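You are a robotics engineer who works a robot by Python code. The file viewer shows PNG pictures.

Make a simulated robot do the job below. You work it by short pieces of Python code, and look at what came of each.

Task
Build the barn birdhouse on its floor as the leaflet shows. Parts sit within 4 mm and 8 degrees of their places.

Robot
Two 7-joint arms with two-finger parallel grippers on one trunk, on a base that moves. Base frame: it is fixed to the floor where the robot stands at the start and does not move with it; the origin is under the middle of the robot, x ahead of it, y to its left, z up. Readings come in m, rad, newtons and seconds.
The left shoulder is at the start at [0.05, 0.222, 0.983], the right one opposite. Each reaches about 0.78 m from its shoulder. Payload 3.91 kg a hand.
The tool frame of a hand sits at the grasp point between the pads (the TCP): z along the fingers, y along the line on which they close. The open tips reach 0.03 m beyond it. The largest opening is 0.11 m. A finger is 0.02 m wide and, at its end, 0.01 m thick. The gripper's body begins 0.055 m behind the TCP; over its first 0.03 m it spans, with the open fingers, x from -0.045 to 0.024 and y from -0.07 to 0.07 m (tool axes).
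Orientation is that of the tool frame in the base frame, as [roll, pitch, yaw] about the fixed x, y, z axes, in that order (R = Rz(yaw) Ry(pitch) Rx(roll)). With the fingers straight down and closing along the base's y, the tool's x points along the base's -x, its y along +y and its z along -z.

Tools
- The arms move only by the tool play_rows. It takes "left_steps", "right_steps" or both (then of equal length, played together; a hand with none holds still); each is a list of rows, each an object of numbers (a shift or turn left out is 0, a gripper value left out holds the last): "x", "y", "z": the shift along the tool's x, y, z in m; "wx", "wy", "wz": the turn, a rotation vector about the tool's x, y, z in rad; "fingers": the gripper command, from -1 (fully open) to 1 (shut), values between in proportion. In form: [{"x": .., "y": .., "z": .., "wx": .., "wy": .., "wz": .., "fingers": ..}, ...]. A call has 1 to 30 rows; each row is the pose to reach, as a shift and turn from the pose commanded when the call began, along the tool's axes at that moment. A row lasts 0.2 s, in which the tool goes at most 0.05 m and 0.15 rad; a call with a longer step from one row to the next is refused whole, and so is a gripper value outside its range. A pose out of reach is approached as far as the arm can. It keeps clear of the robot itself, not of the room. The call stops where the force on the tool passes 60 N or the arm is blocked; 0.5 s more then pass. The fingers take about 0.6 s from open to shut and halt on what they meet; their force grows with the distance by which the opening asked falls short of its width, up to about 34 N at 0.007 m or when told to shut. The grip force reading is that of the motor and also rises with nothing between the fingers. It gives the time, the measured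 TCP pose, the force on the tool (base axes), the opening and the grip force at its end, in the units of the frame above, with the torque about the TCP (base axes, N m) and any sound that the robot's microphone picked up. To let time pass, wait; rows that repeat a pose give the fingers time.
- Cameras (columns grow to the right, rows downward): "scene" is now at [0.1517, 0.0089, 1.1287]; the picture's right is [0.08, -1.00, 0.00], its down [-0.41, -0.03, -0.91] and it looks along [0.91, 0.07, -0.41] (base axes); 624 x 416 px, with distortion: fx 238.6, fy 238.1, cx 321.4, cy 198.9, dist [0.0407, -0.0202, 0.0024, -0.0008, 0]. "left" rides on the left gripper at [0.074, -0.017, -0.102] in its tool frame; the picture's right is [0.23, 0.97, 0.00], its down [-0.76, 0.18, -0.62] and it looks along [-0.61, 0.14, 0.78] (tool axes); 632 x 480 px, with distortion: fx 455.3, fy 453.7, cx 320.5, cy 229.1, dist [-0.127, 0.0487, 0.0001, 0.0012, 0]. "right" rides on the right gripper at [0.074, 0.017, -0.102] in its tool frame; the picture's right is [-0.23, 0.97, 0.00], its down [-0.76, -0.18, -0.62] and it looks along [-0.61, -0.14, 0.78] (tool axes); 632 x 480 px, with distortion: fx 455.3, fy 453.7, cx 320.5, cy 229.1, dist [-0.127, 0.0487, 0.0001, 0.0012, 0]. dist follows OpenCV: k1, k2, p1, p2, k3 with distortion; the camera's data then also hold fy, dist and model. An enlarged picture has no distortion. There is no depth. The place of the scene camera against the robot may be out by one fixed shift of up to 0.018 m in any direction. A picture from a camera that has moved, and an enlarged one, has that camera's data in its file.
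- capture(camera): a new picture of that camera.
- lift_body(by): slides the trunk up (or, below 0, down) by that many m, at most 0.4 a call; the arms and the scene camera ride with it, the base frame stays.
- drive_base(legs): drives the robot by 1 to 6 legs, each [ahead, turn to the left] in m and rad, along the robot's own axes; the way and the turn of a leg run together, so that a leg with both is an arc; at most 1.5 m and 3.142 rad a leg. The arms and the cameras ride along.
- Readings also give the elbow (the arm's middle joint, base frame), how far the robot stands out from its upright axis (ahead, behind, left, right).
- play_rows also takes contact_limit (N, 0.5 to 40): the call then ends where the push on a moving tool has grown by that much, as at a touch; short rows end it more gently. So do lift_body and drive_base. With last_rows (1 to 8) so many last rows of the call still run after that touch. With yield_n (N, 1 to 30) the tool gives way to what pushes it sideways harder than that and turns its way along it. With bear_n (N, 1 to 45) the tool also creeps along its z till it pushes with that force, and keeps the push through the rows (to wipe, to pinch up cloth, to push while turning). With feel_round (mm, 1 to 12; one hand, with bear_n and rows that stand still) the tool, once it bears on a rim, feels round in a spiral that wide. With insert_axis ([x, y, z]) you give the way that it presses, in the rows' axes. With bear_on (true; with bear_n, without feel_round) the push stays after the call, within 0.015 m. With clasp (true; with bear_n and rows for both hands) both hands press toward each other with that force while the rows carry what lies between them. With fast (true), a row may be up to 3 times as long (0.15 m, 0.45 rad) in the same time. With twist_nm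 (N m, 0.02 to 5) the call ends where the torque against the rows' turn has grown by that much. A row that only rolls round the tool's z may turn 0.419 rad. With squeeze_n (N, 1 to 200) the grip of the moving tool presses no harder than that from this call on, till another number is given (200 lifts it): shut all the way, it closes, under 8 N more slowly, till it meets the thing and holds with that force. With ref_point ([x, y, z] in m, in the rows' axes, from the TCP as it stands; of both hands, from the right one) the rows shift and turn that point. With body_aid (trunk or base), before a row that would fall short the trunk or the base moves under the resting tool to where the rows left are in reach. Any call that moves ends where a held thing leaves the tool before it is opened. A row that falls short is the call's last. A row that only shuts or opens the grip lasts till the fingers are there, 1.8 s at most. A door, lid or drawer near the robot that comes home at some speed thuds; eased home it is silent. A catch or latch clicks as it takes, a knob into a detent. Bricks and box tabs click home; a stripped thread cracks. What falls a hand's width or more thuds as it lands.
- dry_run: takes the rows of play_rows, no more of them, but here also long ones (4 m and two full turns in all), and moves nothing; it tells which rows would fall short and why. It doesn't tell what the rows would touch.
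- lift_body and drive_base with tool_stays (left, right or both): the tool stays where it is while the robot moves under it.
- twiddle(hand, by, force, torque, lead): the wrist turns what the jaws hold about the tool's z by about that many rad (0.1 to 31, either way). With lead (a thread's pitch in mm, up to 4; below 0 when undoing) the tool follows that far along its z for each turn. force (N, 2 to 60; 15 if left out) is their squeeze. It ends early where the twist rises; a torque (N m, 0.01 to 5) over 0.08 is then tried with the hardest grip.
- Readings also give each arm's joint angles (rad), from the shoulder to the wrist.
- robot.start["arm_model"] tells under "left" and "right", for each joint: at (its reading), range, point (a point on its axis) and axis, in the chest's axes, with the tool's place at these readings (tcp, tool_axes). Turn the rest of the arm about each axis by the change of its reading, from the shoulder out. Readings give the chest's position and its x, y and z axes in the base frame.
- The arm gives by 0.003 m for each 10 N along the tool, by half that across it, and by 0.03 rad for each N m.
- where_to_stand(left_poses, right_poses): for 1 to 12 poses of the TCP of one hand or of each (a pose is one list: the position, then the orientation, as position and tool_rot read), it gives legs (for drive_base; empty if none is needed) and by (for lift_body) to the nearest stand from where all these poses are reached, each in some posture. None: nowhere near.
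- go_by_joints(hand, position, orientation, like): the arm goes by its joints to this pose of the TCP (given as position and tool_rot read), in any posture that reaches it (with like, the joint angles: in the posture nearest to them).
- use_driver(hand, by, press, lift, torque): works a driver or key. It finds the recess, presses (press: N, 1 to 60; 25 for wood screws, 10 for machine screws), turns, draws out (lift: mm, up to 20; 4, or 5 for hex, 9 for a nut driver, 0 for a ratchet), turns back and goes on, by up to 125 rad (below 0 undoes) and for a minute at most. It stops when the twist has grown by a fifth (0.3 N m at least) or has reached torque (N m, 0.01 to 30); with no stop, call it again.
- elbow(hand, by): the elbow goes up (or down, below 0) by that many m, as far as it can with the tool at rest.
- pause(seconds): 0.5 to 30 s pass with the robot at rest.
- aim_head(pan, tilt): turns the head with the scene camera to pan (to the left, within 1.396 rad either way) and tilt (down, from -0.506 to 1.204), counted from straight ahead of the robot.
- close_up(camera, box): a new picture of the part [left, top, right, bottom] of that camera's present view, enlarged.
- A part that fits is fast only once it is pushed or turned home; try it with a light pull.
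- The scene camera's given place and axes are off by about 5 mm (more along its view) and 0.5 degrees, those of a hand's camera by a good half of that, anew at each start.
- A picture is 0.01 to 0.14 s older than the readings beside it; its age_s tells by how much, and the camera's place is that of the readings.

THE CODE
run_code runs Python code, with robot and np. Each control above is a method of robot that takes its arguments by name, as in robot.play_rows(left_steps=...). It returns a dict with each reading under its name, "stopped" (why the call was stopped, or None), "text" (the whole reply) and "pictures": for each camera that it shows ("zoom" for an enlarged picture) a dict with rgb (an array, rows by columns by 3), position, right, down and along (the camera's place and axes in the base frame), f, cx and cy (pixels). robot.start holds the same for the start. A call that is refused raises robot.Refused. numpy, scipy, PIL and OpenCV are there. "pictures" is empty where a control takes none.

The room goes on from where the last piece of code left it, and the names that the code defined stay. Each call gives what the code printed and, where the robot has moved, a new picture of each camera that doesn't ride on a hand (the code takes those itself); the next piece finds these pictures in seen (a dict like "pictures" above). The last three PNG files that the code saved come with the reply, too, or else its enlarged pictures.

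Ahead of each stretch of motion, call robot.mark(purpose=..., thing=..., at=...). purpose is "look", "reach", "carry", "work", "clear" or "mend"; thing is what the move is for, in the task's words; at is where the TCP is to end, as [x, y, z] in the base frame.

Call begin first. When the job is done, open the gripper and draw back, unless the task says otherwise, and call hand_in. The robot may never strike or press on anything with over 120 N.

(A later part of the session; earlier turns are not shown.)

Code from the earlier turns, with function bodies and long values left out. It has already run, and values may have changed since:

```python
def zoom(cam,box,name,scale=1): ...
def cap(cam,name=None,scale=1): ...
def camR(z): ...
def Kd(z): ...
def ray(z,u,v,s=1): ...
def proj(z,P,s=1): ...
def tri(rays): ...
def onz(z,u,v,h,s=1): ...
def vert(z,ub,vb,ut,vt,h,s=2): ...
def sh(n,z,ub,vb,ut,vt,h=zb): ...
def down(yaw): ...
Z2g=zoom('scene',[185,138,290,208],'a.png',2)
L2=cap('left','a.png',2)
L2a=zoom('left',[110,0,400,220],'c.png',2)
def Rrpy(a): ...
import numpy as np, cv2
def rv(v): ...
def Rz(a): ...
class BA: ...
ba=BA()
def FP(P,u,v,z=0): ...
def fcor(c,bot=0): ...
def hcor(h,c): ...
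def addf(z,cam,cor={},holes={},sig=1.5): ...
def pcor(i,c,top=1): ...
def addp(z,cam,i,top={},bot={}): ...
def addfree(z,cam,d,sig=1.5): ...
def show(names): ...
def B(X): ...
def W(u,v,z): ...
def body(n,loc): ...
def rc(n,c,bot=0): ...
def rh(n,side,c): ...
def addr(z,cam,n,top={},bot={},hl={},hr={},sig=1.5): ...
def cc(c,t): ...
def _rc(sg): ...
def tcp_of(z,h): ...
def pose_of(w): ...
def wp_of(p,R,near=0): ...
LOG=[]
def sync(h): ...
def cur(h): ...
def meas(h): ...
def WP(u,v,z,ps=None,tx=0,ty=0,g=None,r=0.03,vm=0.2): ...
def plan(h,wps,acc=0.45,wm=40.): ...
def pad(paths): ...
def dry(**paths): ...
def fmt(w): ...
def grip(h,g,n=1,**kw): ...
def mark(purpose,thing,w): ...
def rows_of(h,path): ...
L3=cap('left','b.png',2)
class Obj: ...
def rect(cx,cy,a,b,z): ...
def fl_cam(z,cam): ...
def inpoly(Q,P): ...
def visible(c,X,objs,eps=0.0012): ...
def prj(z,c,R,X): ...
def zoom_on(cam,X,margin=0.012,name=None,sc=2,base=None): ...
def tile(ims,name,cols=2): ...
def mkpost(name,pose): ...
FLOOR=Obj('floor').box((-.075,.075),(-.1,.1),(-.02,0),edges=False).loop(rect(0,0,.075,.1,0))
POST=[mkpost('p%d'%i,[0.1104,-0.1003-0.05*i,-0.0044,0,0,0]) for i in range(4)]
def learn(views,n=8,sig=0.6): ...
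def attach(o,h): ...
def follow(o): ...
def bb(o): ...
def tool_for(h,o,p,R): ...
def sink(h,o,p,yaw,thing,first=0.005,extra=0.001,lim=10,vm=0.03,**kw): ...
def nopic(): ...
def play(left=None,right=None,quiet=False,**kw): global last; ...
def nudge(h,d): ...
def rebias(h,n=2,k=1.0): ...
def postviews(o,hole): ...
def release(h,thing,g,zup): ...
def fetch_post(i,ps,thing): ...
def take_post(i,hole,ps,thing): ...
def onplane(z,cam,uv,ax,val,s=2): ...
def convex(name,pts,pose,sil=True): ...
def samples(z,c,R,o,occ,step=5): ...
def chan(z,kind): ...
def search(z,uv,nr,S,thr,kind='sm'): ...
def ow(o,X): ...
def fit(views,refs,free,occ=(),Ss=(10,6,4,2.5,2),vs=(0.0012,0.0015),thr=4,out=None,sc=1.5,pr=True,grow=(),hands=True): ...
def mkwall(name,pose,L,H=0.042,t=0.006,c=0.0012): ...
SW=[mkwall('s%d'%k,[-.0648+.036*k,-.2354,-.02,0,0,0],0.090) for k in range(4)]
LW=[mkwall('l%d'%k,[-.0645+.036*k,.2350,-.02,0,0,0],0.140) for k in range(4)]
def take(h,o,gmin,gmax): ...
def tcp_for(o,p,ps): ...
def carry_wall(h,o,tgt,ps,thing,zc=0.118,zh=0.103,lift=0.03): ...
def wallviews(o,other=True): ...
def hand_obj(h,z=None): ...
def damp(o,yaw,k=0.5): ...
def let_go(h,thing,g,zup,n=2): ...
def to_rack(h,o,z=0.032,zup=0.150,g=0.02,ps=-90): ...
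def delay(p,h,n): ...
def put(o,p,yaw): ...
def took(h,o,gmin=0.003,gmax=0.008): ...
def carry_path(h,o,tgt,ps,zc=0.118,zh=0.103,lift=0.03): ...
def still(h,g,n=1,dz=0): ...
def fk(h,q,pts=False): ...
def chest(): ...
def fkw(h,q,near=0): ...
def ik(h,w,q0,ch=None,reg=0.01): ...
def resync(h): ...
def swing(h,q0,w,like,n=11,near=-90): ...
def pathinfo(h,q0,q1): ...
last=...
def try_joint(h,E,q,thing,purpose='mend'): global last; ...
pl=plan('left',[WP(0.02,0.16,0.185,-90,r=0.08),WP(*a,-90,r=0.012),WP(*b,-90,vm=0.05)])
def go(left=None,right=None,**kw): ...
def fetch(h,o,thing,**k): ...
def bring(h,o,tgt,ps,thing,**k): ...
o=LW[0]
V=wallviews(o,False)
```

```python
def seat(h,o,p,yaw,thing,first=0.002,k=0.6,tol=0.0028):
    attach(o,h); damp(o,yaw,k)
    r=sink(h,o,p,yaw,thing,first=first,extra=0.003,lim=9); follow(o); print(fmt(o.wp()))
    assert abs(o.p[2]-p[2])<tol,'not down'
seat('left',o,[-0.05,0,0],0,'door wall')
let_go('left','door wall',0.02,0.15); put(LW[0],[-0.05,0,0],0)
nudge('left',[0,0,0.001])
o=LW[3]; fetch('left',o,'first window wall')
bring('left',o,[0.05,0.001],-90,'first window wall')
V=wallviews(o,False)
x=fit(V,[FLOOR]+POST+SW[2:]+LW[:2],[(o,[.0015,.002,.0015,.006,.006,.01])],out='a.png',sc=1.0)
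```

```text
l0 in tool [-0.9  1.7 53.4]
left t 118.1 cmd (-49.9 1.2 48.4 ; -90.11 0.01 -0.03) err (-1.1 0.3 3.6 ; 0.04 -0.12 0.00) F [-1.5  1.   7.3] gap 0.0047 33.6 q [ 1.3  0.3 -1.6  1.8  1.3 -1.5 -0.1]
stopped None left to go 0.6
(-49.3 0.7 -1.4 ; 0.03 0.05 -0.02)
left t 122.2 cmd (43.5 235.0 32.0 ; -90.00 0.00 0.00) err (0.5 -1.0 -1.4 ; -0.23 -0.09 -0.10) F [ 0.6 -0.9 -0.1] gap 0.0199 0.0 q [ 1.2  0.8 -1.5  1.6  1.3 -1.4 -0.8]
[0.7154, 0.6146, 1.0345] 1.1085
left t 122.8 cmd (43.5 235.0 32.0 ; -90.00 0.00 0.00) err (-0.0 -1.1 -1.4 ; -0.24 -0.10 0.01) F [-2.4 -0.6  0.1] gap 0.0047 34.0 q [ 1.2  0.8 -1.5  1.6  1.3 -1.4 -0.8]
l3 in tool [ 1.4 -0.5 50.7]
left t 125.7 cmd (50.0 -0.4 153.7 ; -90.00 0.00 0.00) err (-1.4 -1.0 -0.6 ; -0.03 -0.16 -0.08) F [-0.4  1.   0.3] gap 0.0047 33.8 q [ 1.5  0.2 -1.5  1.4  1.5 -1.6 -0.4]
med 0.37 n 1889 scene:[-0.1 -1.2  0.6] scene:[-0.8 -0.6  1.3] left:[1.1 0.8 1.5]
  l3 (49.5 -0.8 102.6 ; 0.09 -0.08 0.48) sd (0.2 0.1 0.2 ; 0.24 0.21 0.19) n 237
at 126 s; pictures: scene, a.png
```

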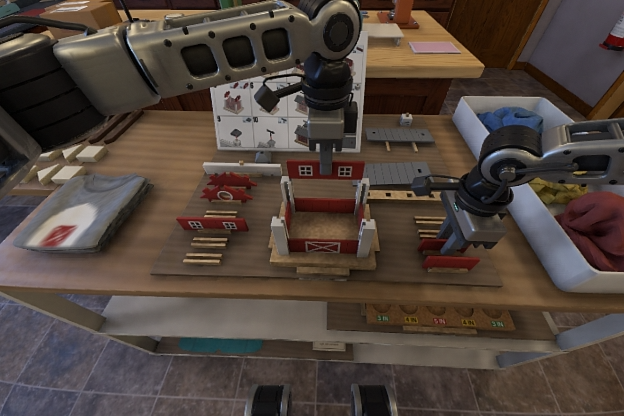

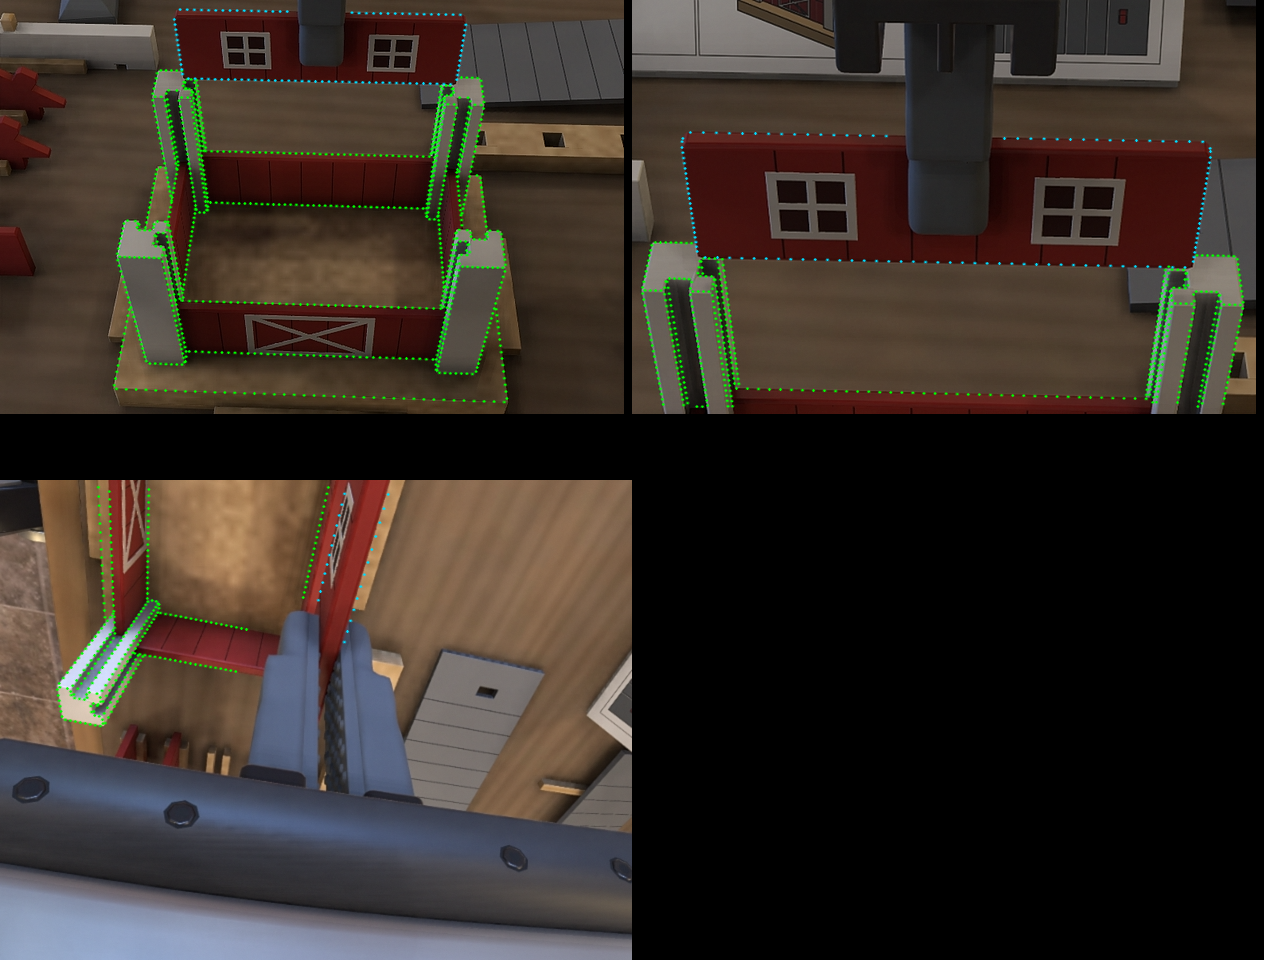

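```python
seat('left',o,[0.0502,0,0.042],0,'first window wall')
let_go('left','first window wall',0.02,0.15); put(LW[3],[0.05,0,0.042],0)
nudge('left',[0,0,-0.001])
o=LW[2]; fetch('left',o,'second window wall')
bring('left',o,[-0.05,0.001],-90,'second window wall')
V=wallviews(o,False)
x=fit(V,[FLOOR]+POST+SW[2:]+LW[:2]+[LW[3]],[(o,[.0015,.002,.0015,.006,.006,.01])],out='a.png',sc=1.0)
```

```text
l3 in tool [ 0.2  1.5 49.9]
left t 128.6 cmd (50.5 0.4 90.1 ; -90.09 0.05 -0.29) err (0.4 -1.2 3.1 ; 0.00 -0.15 0.02) F [-0.4 -0.2  6.3] gap 0.0047 34.3 q [ 1.4  0.2 -1.5  1.3  1.4 -1.6 -0.4]
stopped None left to go -0.7
(52.6 -1.2 42.5 ; 0.04 -0.02 0.28)
left t 132.3 cmd (7.5 235.0 32.0 ; -90.00 0.00 0.00) err (-0.3 0.2 1.0 ; -0.18 -0.14 -0.02) F [-0.2  0.6  0.3] gap 0.0197 0.2 q [ 1.2  0.9 -1.5  1.8  1.3 -1.4 -0.7]
[0.7016, 0.6367, 1.038] 1.1083
left t 132.9 cmd (7.5 235.0 32.0 ; -90.00 0.00 0.00) err (-0.4 0.2 1.0 ; -0.18 -0.14 -0.02) F [-0.1 -0.2 -0.2] gap 0.0049 34.1 q [ 1.2  0.9 -1.5  1.8  1.3 -1.4 -0.7]
l2 in tool [ 0.2  0.3 53.7]
left t 135.7 cmd (-50.0 0.8 156.7 ; -90.00 0.00 0.00) err (-1.5 -0.9 -0.8 ; -0.17 -0.20 -0.11) F [-0.1  1.4 -0.3] gap 0.0049 33.6 q [ 1.5  0.3 -1.5  1.8  1.5 -1.7 -0.1]
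med 0.37 n 1698 scene:[-0.5 -0.7  0.8] scene:[-0.7 -0.9  0.9] left:[ 0.7 -0.6 -0.6]
  l2 (-50.6 -0.2 103.4 ; 0.00 -0.04 -0.07) sd (0.2 0.1 0.3 ; 0.17 0.21 0.19) n 194
at 136 s; pictures: scene, a.png
```

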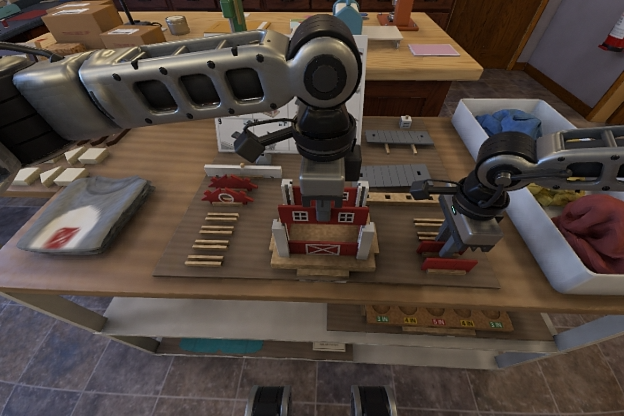

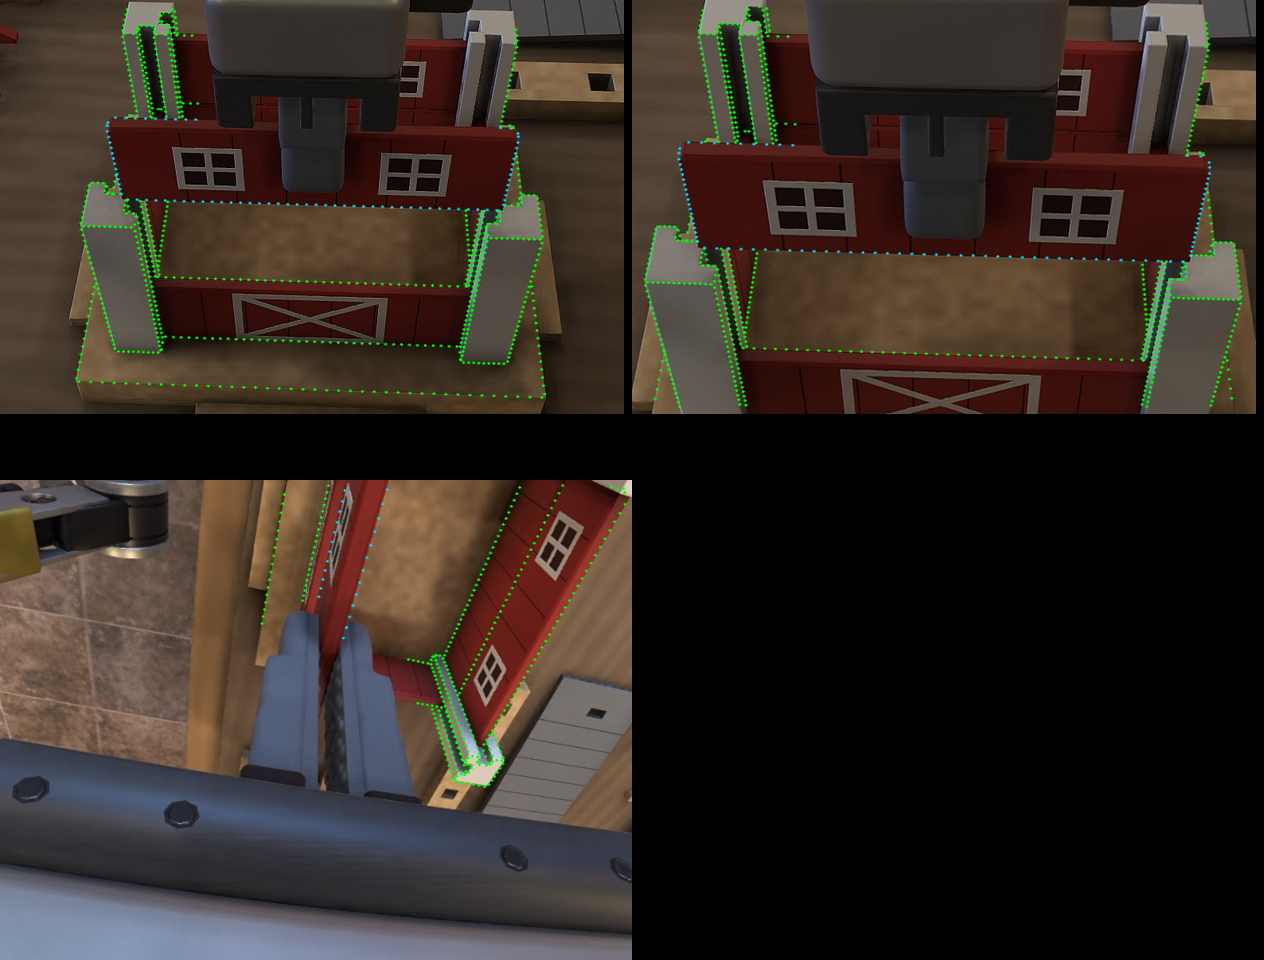

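```python
seat('left',o,[-0.0502,0,0.042],0,'second window wall')
Zg=zoom_on('scene',[[.087,.17,-.02],[.087,.30,-.008],[.135,.30,-.008],[.135,.235,.035]],0.006,'a.png')
Zr=zoom_on('scene',[[.18,.115,-.02],[.18,.325,-.02],[.19,.325,.01],[.25,.17,.01]],0.006,'b.png')
```

```text
l2 in tool [-0.4  0.8 52.5]
left t 138.6 cmd (-49.6 1.0 92.3 ; -90.00 0.02 0.04) err (0.1 -0.9 2.2 ; -0.27 -0.18 -0.18) F [0.3 0.9 2.8] gap 0.0049 34.2 q [ 1.4  0.3 -1.5  1.8  1.4 -1.6 -0.1]
stopped None left to go -0.3
(-49.2 -0.2 42.5 ; -0.21 0.05 -0.12)
at 139 s; pictures: scene, a.png, b.png
```

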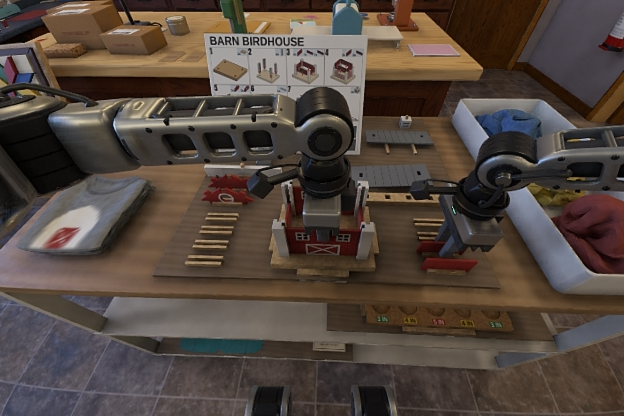

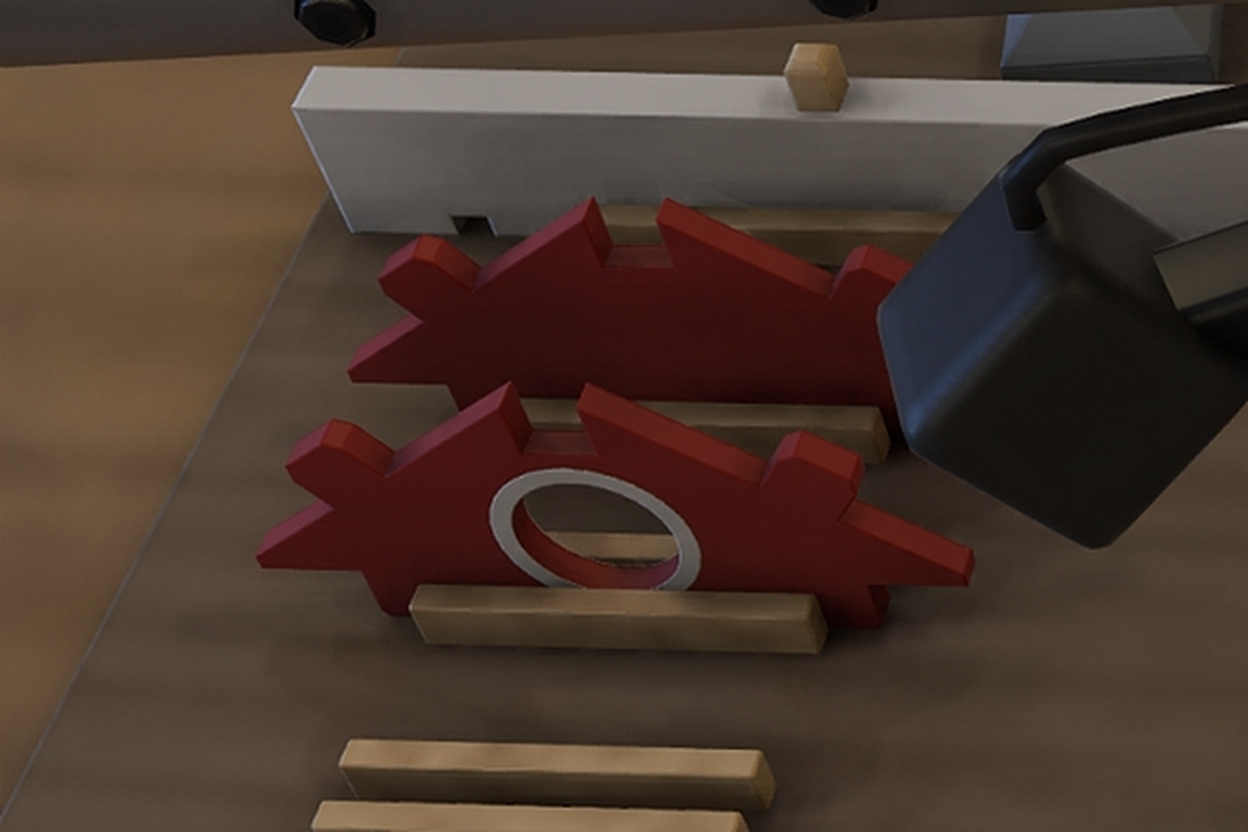

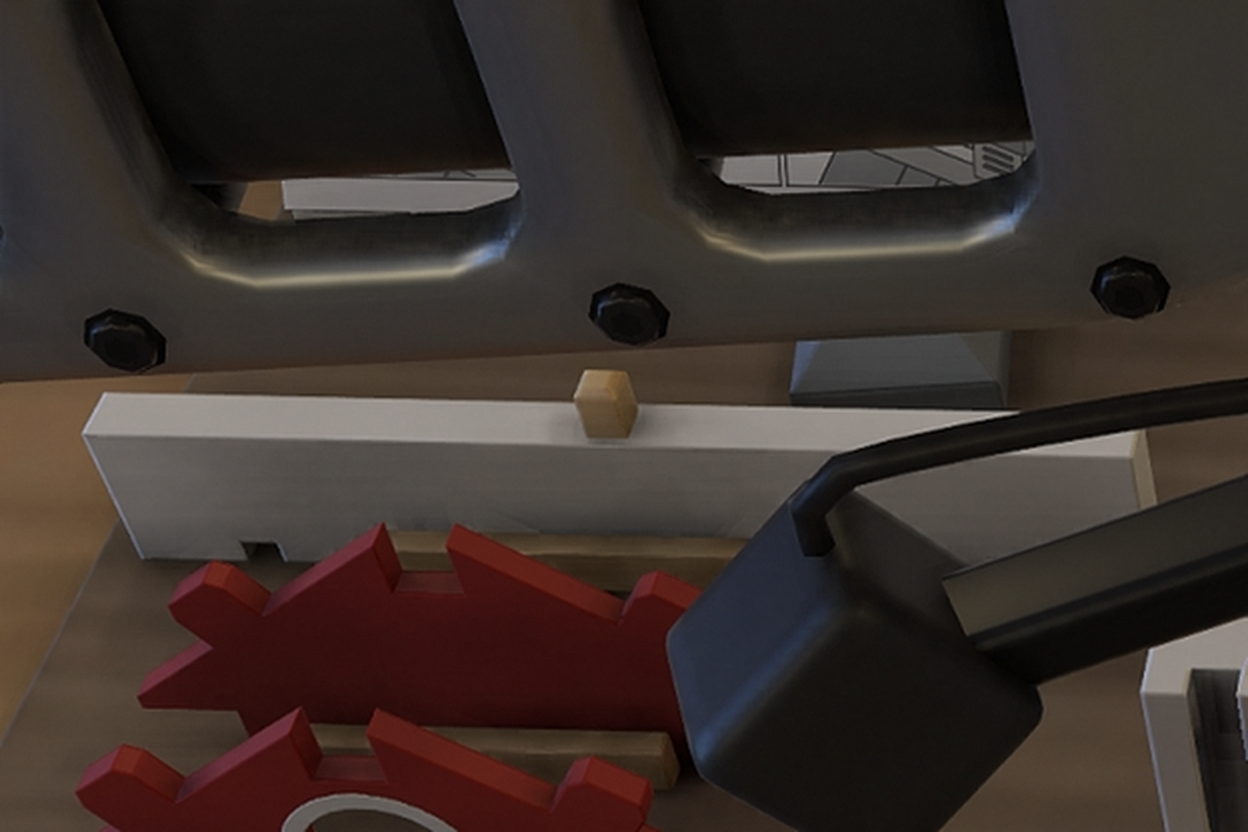

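```python
pts=dict(tab_bl=(386,614),tab_tl=(360,570),tip_bl=(260,567),tip_tl=(255,556),pegL_base_o=(334,509),pegL_o=(292,477),pegL_o2=(285,465),pegL_top=(323,443),pegL_top2=(340,445),pegL_base_i=(387,477),
 apexL=(504,404),notchL=(523,454),notchR=(597,456),apexR=(578,406),pegR_base_i=(759,487),pegR_i=(776,457),pegR_top=(793,456),pegR_o=(854,479),pegR_o2=(855,493),pegR_base_o=(838,519),tip_tr=(965,575),tip_br=(968,587),tab_tr=(869,584),tab_br=(880,629))
for k,uv in pts.items():
    P=onplane(Zg,'scene',uv,0,0.0873); print(k,((P-[0,0.235,-0.02])*1000).round(1)[1:],end='; ')
print()
for k,uv in dict(bl=(225,343),br=(1121,359),tl=(172,230),tr=(1101,249),n1a=(313,326),n1b=(346,327),n2a=(987,340),n2b=(1022,342),peg_l=(617,231),peg_r=(656,232),peg_tl=(607,197),peg_tr=(646,198),peg_t=(627,186)).items():
    print(k,(onplane(Z2g,'scene',uv,0,0.184)*1000).round(1),end='; ')
print()
for k,uv in dict(fl=(191,194),fr=(1109,212),nl=(172,230),nr=(1101,249)).items(): print(k,(onplane(Z2g,'scene',uv,2,0.010)*1000).round(1),end='; ')
print()
print(onplane(Z2g,'scene',(1121,359),2,-0.02),onplane(Z2g,'scene',(225,343),2,-0.02),onplane(Zg,'scene',(880,629),2,-0.02))
L3['cam']='left'
def tri2(*obs):
    return B(tri([ray(ba.fix(z,c),uv[0],uv[1],2) for z,c,uv in obs])[0])
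print('ridge tl',tri2((Z2g,'scene',(172,230)),(L2,'left',(671,502)),(L3,'left',(1171,39))),'tr',tri2((Z2g,'scene',(1101,249)),(L2,'left',(343,435))))
print('cap top',tri2((Z2g,'scene',(885,80)),(L2,'left',(435,526)),(L3,'left',(1127,341))))
```

```text
tab_bl [44.6 -1.1]; tab_tl [45.1 10.7]; tip_bl [62.7 10.8]; tip_tl [62.5 13.7]; pegL_base_o [43.9 26.5]; pegL_o [48.2 34.4]; pegL_o2 [48.2 37.3]; pegL_top [39.7 43. ]; pegL_top2 [36.9 42.6]; pegL_base_i [31.7 35. ]; apexL [ 5.7 53.5]; notchL [ 6.4 41.5]; notchR [-6.1 41.5]; apexR [-6.6 53.5]; pegR_base_i [-31.6  34.8]; pegR_i [-36.5  42.3]; pegR_top [-39.4  42.7]; pegR_o [-48.4  37.4]; pegR_o2 [-47.7  33.9]; pegR_base_o [-43.1  27.2]; tip_tr [-61.8  13.5]; tip_br [-61.6  10.3]; tab_tr [-44.4  10.4]; tab_br [-43.4  -1.7]; 
bl [184.  320.3 -20.2]; br [184.  119.9 -19.3]; tl [184.  319.9  11.5]; tr [184.  120.   11.3]; n1a [184.  298.5 -14.7]; n1b [184.  291.2 -14.8]; n2a [184.  148.8 -14.6]; n2b [184.  141.1 -15. ]; peg_l [184.  223.1  13.6]; peg_r [184.  214.7  13.5]; peg_tl [184.  222.7  22.6]; peg_tr [184.  214.5  22.5]; peg_t [184.  217.7  25.6]; 
fl [198.2 321.7  10. ]; fr [198.2 120.7  10. ]; nl [185.8 321.1  10. ]; nr [185.6 120.5  10. ]; 
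[ 0.1848  0.1201 -0.02  ] [ 0.1838  0.3202 -0.02  ] [ 0.0859  0.1909 -0.02  ]
ridge tl [0.1861 0.3205 0.0101] tr [0.1851 0.12   0.0109]
cap top [0.2496 0.181  0.0059]
at 139 s; pictures: none, as the robot has not moved
```

```python
def mkgable(name,pose):
    s=np.array([-np.cos(np.radians(35)),np.sin(np.radians(35))]); n=np.array([s[1],-s[0]]); c=np.array([37.6,32.1]); hw=7.2
    half=[(43.5,0),(45,1.5),(45,12),(62,12),(62,15),c-s*hw,c-s*hw+n*9,c-s*(hw-2)+n*11.2,c+s*(hw-2)+n*11.2,c+s*hw+n*9,c+s*hw,(6.4,54.2),(6.4,42.8)]
    poly=[np.array(p,float) for p in half]+[np.array([-p[0],p[1]]) for p in half[::-1]]; poly=np.array(poly)/1000
    o=Obj(name,pose).prism(poly,-.003,.003,ax=0); N=[]; m=len(poly); nr=[]
    for i in range(m): d=poly[(i+1)%m]-poly[i]; nr.append(np.array([0,d[1],-d[0]])/np.linalg.norm(d))
    for i in range(m): N+=[(nr[i],np.array([-1.,0,0])),(nr[i],np.array([1.,0,0])),(nr[i-1],nr[i])]
    o.N=N; o.kind='red'; o.cen=np.array([0,0,.02]); return o
GH=mkgable('gh',[.089,.235,-.02,0,0,0]); GP=mkgable('gp',[.134,.235,-.02,0,0,0])
def mkridge(pose):
    poly=np.array([(-100,0),(-78.7,0),(-78.7,5),(-71.3,5),(-71.3,0),(71.3,0),(71.3,5),(78.7,5),(78.7,0),(100,0),(100,31),(-100,31)])/1000
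    o=Obj('ridge',pose).prism(poly,-.006,.006,ax=0); o.box((-.004,.004),(-.004,.004),(.031,.041),edges=False); o.cen=np.array([0,0,.015]); return o
RID=mkridge([.1905,.22,-.02,0,0,0])
CL2=Obj('cl2')
for u0,v0,hl in ((.089,.235,.036),(.134,.235,.036),(.1905,.22,.05)):
    t=0.003 if hl<.04 else 0.006
    for sg in (1,-1): CL2.box(sorted((u0+sg*(t+.0005),u0+sg*(t+.009))),(v0-hl,v0+hl),(-.02,-.0095),edges=False)
Z2g['cam']='scene'; L2['cam']='left'
VV=[Z2g,L2a,L3,Zg]
x=fit(VV,[],[(q,[.002,.002,.0002,.003,.01,.02]) for q in (GH,GP,RID)],occ=[CL2],vs=(0.0006,0.001),out='a.png',sc=1.2,grow=[[RID]],hands=False)
```

```text
med 0.24 n 1055 scene:[-0.1 -0.2  0.3] left:[-0.1  0.1  0.2] left:[-0.2  0.2  0.1] scene:[0.2 0.  0.3]
  gh (90.5 235.0 -20.1 ; -0.23 -0.14 -0.29) sd (0.4 0.4 0.2 ; 0.12 0.11 0.21) n 361
  gp (135.6 234.9 -20.1 ; -0.16 -0.05 -0.64) sd (0.5 0.4 0.2 ; 0.15 0.12 0.26) n 306
  ridge (190.7 220.3 -19.9 ; -0.07 -0.02 -0.07) sd (0.5 0.4 0.2 ; 0.15 0.13 0.40) n 388
grow [0.12 0.32 0.33]
at 139 s; pictures: a.png
```

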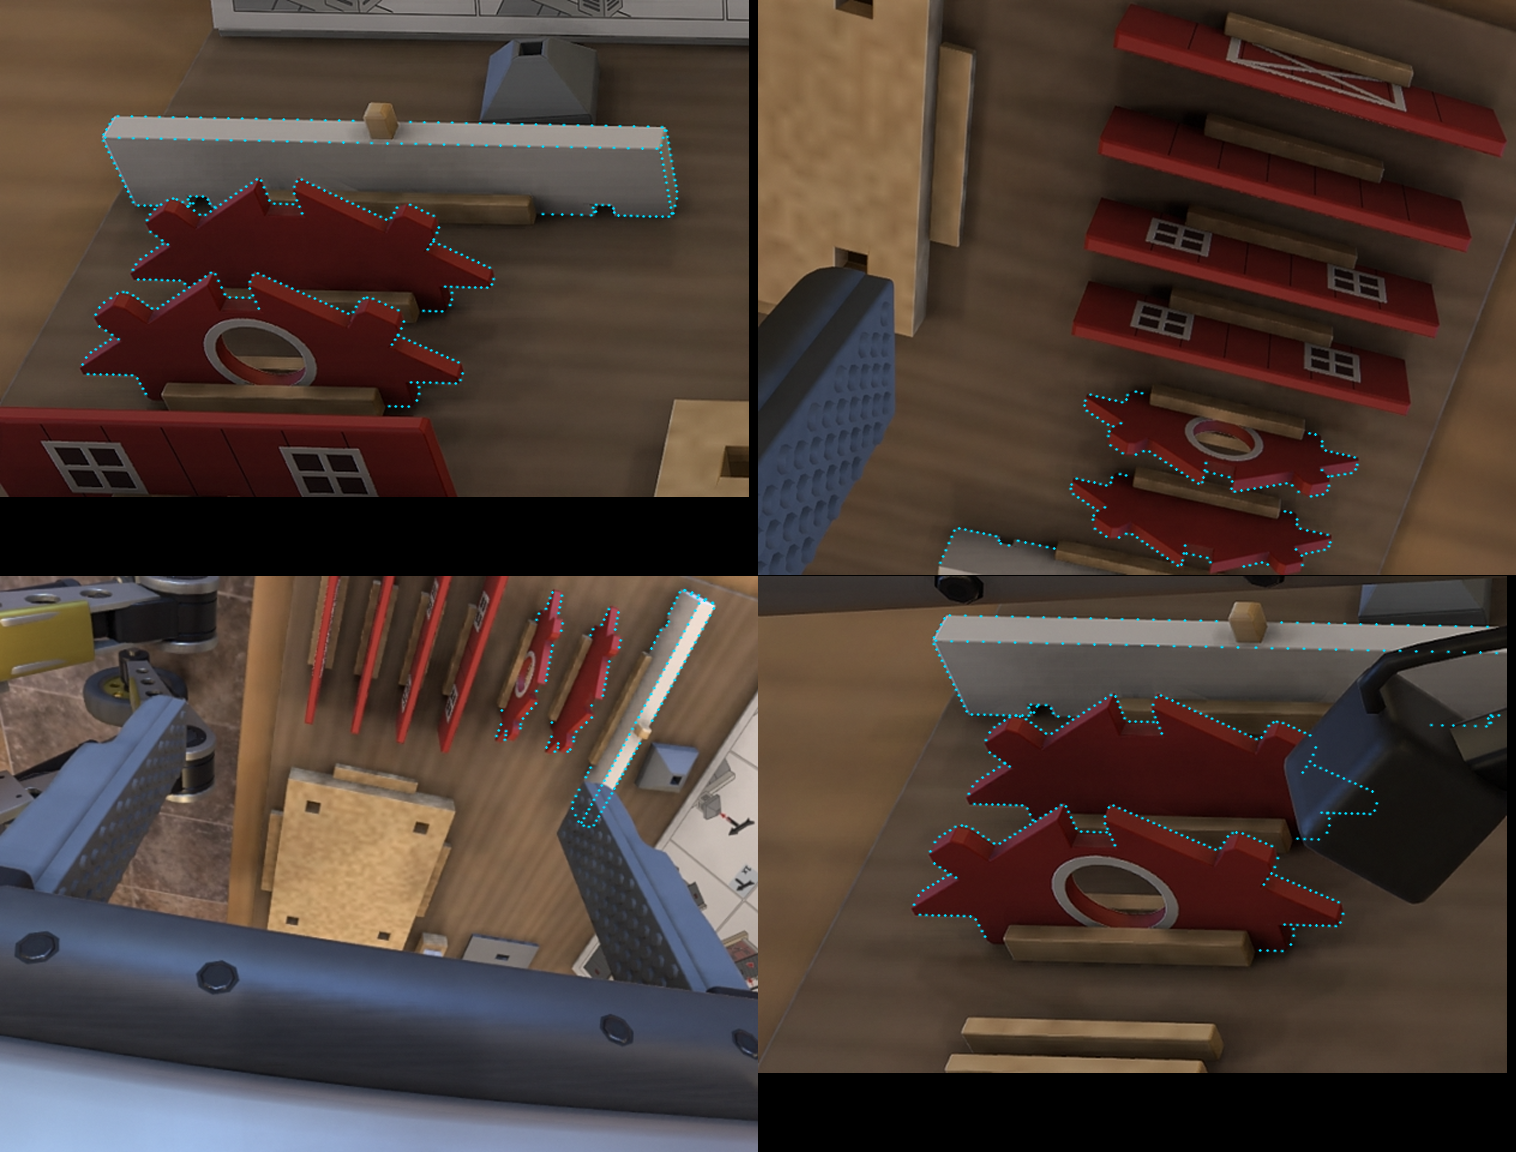

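```python
put(GH,[.0903,.235,-.02],0); put(GP,[.1353,.235,-.02],0); put(RID,[.1905,.2202,-.02],0)
mark('clear','second window wall',cur('left')); play(left=still('left',0.02,3,0.0017),right=still('right',0.0,3)); put(LW[2],[-0.05,0,0.042],0)
o=SW[1]; took('right',o)
pl=to_rack('left',GP,z=0.037); pr=delay(carry_path('right',o,[0.001,0.0765],-180),'right',5)
pp=pad({'l':pl,'r':pr}); print('min sep',(pp['l'][:,1]-pp['r'][:,1]).round(2))
mark('carry','third short wall',pr[-1]); go(left=pl,right=pr); follow(o)
HOUSE=[FLOOR]+POST+SW[2:]+LW
V=wallviews(o,False)
x=fit(V,HOUSE,[(o,[.0015,.002,.0015,.006,.006,.01])],out='a.png',sc=1.0)
```

```text
left t 139.3 cmd (-49.6 1.0 94.0 ; -90.00 0.02 0.04) err (0.2 -1.0 0.4 ; -0.28 -0.19 -0.18) F [ 0.9  0.4 -0.3] gap 0.0199 0.1 q [ 1.4  0.3 -1.5  1.8  1.4 -1.6 -0.1]
right t 139.3 cmd (-28.8 -235.4 32.0 ; -90.00 0.00 0.00) err (-0.5 0.4 0.4 ; -0.05 -0.03 0.02) F [0.9 0.3 0.3] gap 0.0047 34.2 q [ 1.6  1.  -2.1  2.  -1.7  1.1 -0.5]
s1 in tool [-0.2  0.6 51.6]
min sep [0.24 0.24 0.24 0.27 0.3  0.33 0.36 0.39 0.41 0.43 0.43 0.41 0.38 0.34 0.31 0.28 0.24 0.21 0.18 0.16 0.16]
left t 143.9 cmd (135.3 235.0 37.0 ; -90.00 0.00 0.00) err (0.6 -0.5 0.4 ; -0.27 -0.11 -0.10) F [ 1.1 -0.1  0.2] gap 0.0199 0.0 q [ 1.3  0.5 -1.5  1.   1.4 -1.4 -1.1]
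right t 143.9 cmd (1.2 76.5 154.6 ; -180.00 0.00 0.00) err (0.7 1.4 -0.6 ; 0.03 -0.04 -0.10) F [-1.1 -0.2 -0.4] gap 0.0047 34.1 q [ 1.8 -0.  -1.9  1.4 -1.3  1.3  1.4]
med 0.45 n 1568 scene:[-0.6 -1.   0.4] scene:[ 0.4 -0.6 -0.9] right:[-0.2 -0.6  0. ]
  s1 (1.9 77.5 101.6 ; -89.90 0.58 -0.09) sd (0.4 0.1 0.5 ; 0.17 0.15 0.32) n 133
at 144 s; pictures: scene, a.png
```

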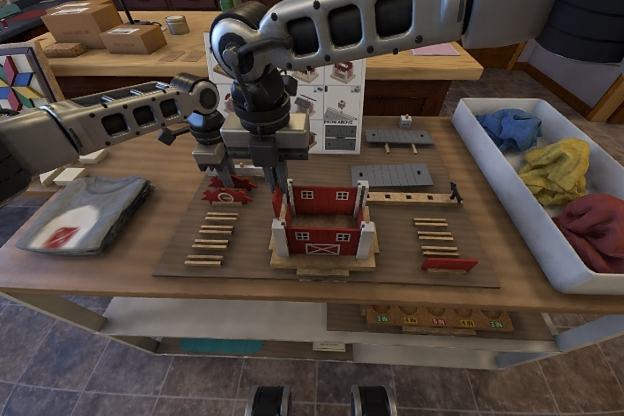

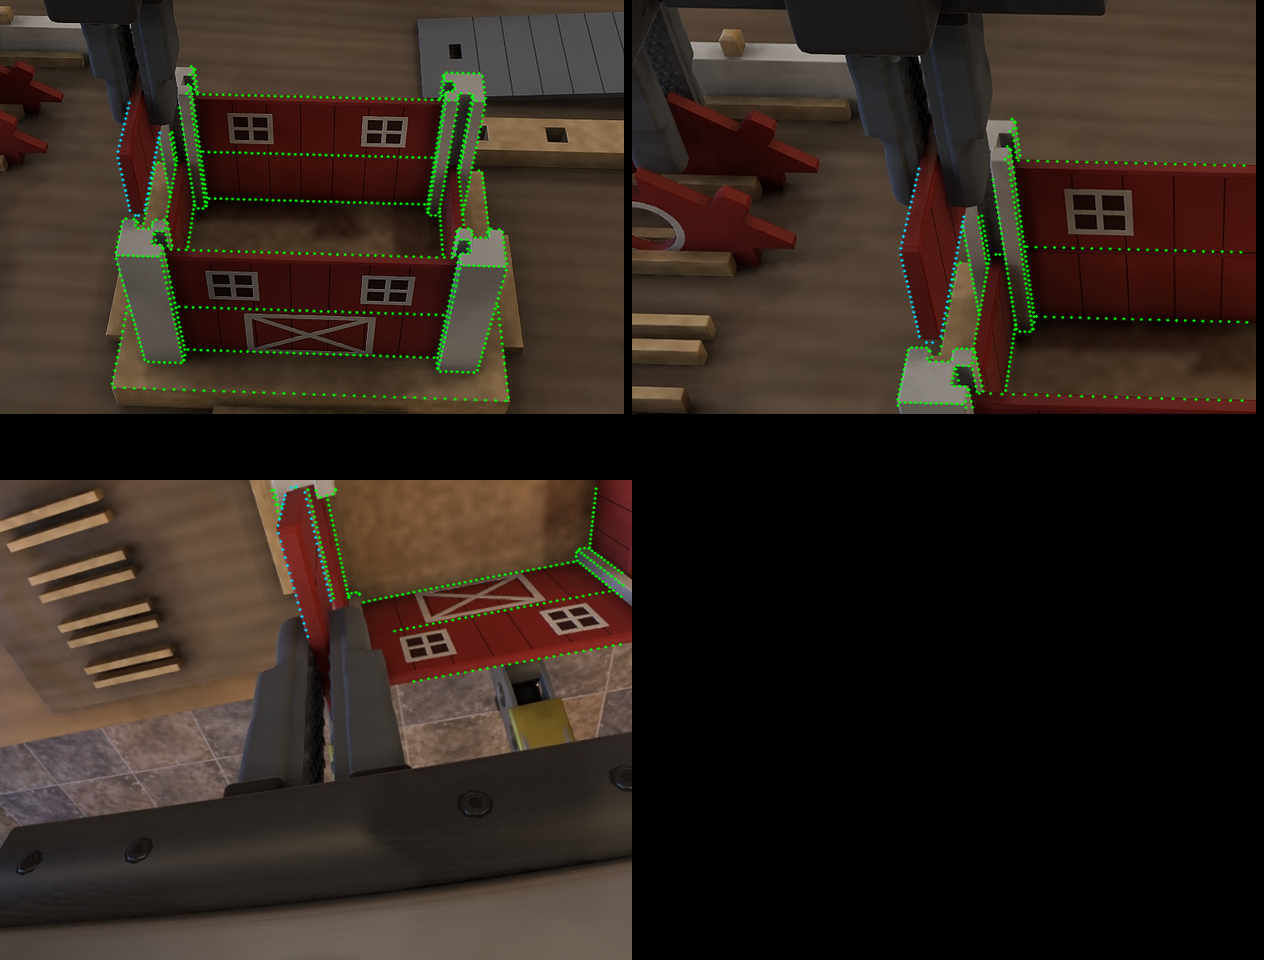

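```python
seat('right',o,[0.0003,0.0753,0.042],-90,'third short wall',first=0.001)
let_go('right','third short wall',0.02,0.15); put(SW[1],[0,0.0752,0.042],-90); HOUSE.append(SW[1])
o=SW[0]; fetch('right',o,'fourth short wall')
bring('right',o,[0.0,-0.0748],-180,'fourth short wall')
V=wallviews(o,False)
x=fit(V,HOUSE,[(o,[.0015,.002,.0015,.006,.006,.01])],out='a.png',sc=1.0)
```

```text
s1 in tool [-0.1 -0.1 52.2]
right t 147.1 cmd (-0.3 74.6 92.0 ; -180.10 -0.35 0.05) err (0.5 0.8 1.9 ; 0.12 -0.03 -0.14) F [-1.6  0.1  5.5] gap 0.0047 34.2 q [ 1.7 -0.  -1.9  1.4 -1.4  1.2  1.4]
stopped None left to go -1.8
(-0.4 75.9 40.9 ; -89.97 0.25 -0.18)
right t 151.5 cmd (-64.8 -235.4 32.0 ; -90.00 0.00 0.00) err (-0.1 1.0 0.6 ; -0.03 -0.22 0.15) F [-0.2 -0.1 -0.4] gap 0.0199 0.0 q [ 1.6  1.  -2.1  2.1 -1.8  1.1 -0.4]
[0.4504, -0.2299, 1.117] 1.1173
right t 152.1 cmd (-64.8 -235.4 32.0 ; -90.00 0.00 0.00) err (-0.1 1.3 1.3 ; 0.09 -0.15 0.17) F [-0.1  1.   0.4] gap 0.0048 34.3 q [ 1.6  1.  -2.1  2.1 -1.8  1.1 -0.4]
s0 in tool [-1.7  0.4 52.7]
right t 155.8 cmd (1.7 -74.8 155.7 ; -180.00 0.00 0.00) err (-1.1 -0.7 -0.5 ; -0.03 -0.02 -0.14) F [ 0.4  0.2 -0.7] gap 0.0048 34.5 q [ 1.9  0.5 -1.9  1.8 -1.4  1.3  1.3]
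med 0.44 n 1688 scene:[-0.2  0.5 -0. ] scene:[ 1.1  0.3 -1.5] right:[ 1.5 -0.4  1.8]
  s0 (1.9 -75.8 103.2 ; -90.27 -0.15 -0.05) sd (0.3 0.1 0.5 ; 0.15 0.18 0.32) n 123
at 156 s; pictures: scene, a.png
```

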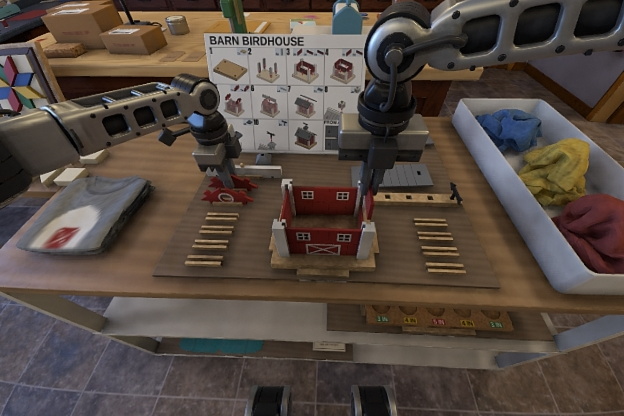

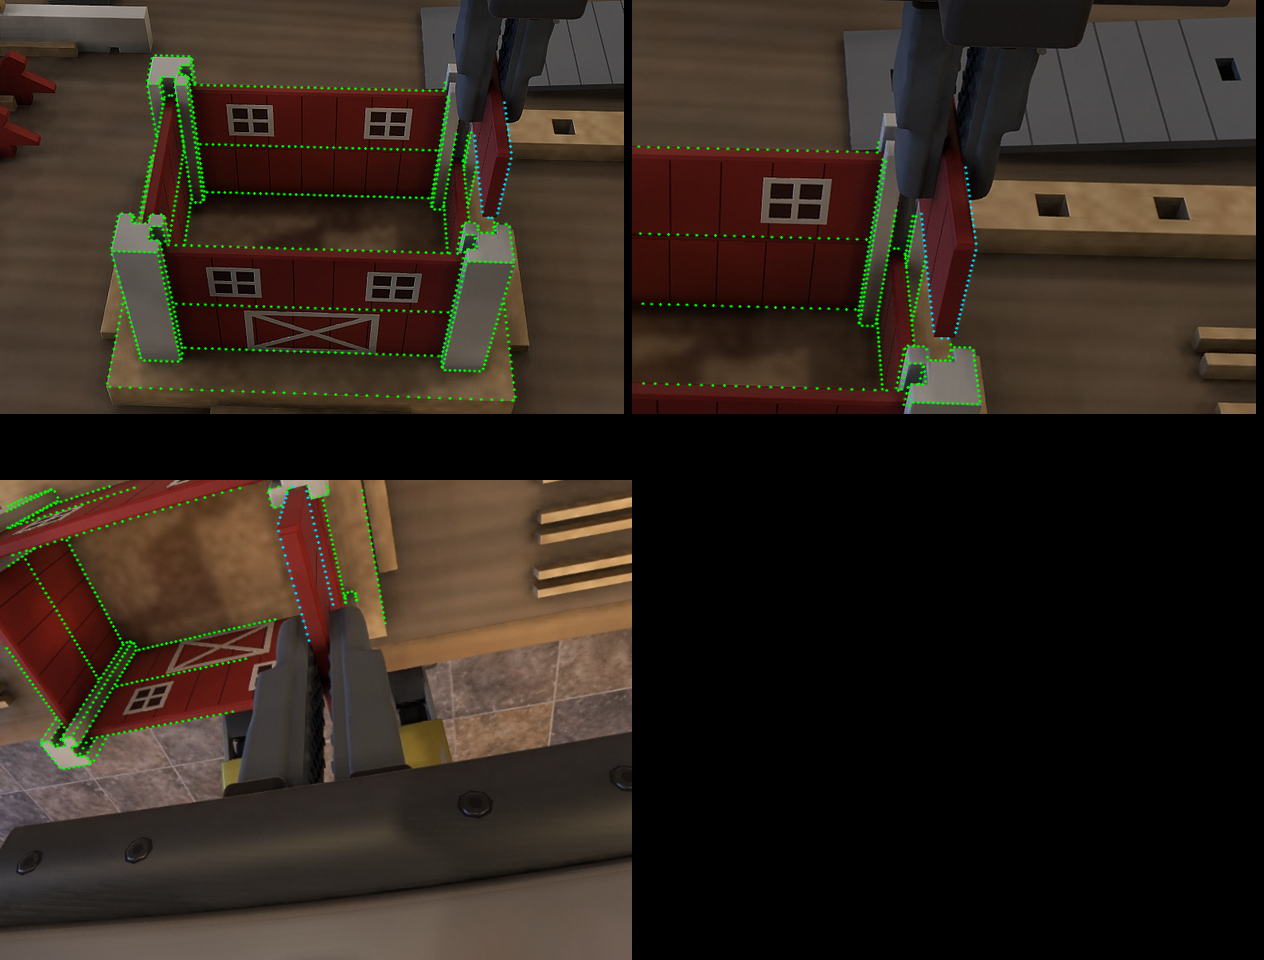

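```python
seat('right',o,[0.0004,-0.0753,0.042],-90,'fourth short wall',first=0.001)
m=(LOG[-1][2]+LOG[-1][3])/2-cur('right')
mark('clear','fourth short wall',cur('right')); play(left=still('left',0.0,3),right=still('right',0.02,3,max(0,m[2]-0.0005))); put(SW[0],[0,-0.0753,0.042],-90); HOUSE.append(SW[0])
o=GP; took('left',o)
c=cur('right')
pr=plan('right',[WP(c[0],c[1],0.155,None,r=0.02,vm=0.12),WP(0.15,-0.18,0.155,-105,g=0.09,r=0.05),WP(0.192,-0.188,0.10,-90,-4,0,g=0.100)])
pl=delay(carry_path('left',o,[0.0,0.0755],-180),'left',3)
mark('carry','plain gable',pl[-1]); go(left=pl,right=pr); follow(o)
V=wallviews(o,False)
x=fit(V,HOUSE,[(o,[.002,.002,.0015,.006,.006,.01])],out='a.png',sc=1.0)
RA1=cap('right','b.png',1.5)
```

```text
s0 in tool [ 1.8  0.1 51.6]
right t 158.8 cmd (0.3 -74.4 91.5 ; -179.73 0.09 0.03) err (0.3 1.5 2.8 ; -0.23 -0.10 0.01) F [ 0.7 -0.2  5.1] gap 0.0048 34.1 q [ 1.8  0.4 -2.   1.8 -1.5  1.2  1.3]
stopped None left to go -0.7
(2.0 -72.9 42.2 ; -90.19 -0.13 0.15)
left t 159.5 cmd (135.3 235.0 37.0 ; -90.00 0.00 0.00) err (0.2 -0.7 0.2 ; -0.27 -0.11 -0.11) F [-0.2  0.1  0. ] gap 0.0057 33.8 q [ 1.3  0.5 -1.5  1.   1.4 -1.4 -1.1]
right t 159.5 cmd (0.3 -74.4 93.8 ; -179.73 0.09 0.03) err (0.8 0.5 -0.2 ; -0.22 -0.11 0.03) F [-0.3  0.2  0.3] gap 0.0198 0.1 q [ 1.8  0.4 -2.   1.8 -1.5  1.2  1.3]
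gp in tool [ 1.8 -0.3 57.4]
left t 163.7 cmd (-1.8 75.5 160.4 ; -180.00 0.00 0.00) err (0.0 0.8 0.6 ; -0.22 0.13 -0.09) F [-1.2 -0.8  0.2] gap 0.0057 34.1 q [ 1.5  0.5 -1.5  1.8  1.5 -1.7 -1.9]
right t 163.7 cmd (192.0 -188.0 100.0 ; -90.00 -4.00 0.00) err (0.2 1.4 0.1 ; -0.20 -0.24 0.05) F [ 0.4 -0.1  0.1] gap 0.0993 0.0 q [ 1.6  0.3 -1.9  0.7 -1.4  1.4 -1.1]
med 0.43 n 1695 scene:[-0.3 -0.6  0. ] scene:[-0.6 -0.4 -0.1] left:[-1.  -1.9  0.2]
  gp (-0.5 74.7 103.6 ; -89.97 0.17 -0.15) sd (0.5 0.1 0.5 ; 0.14 0.13 0.30) n 202
at 164 s; pictures: scene, a.png, b.png
```

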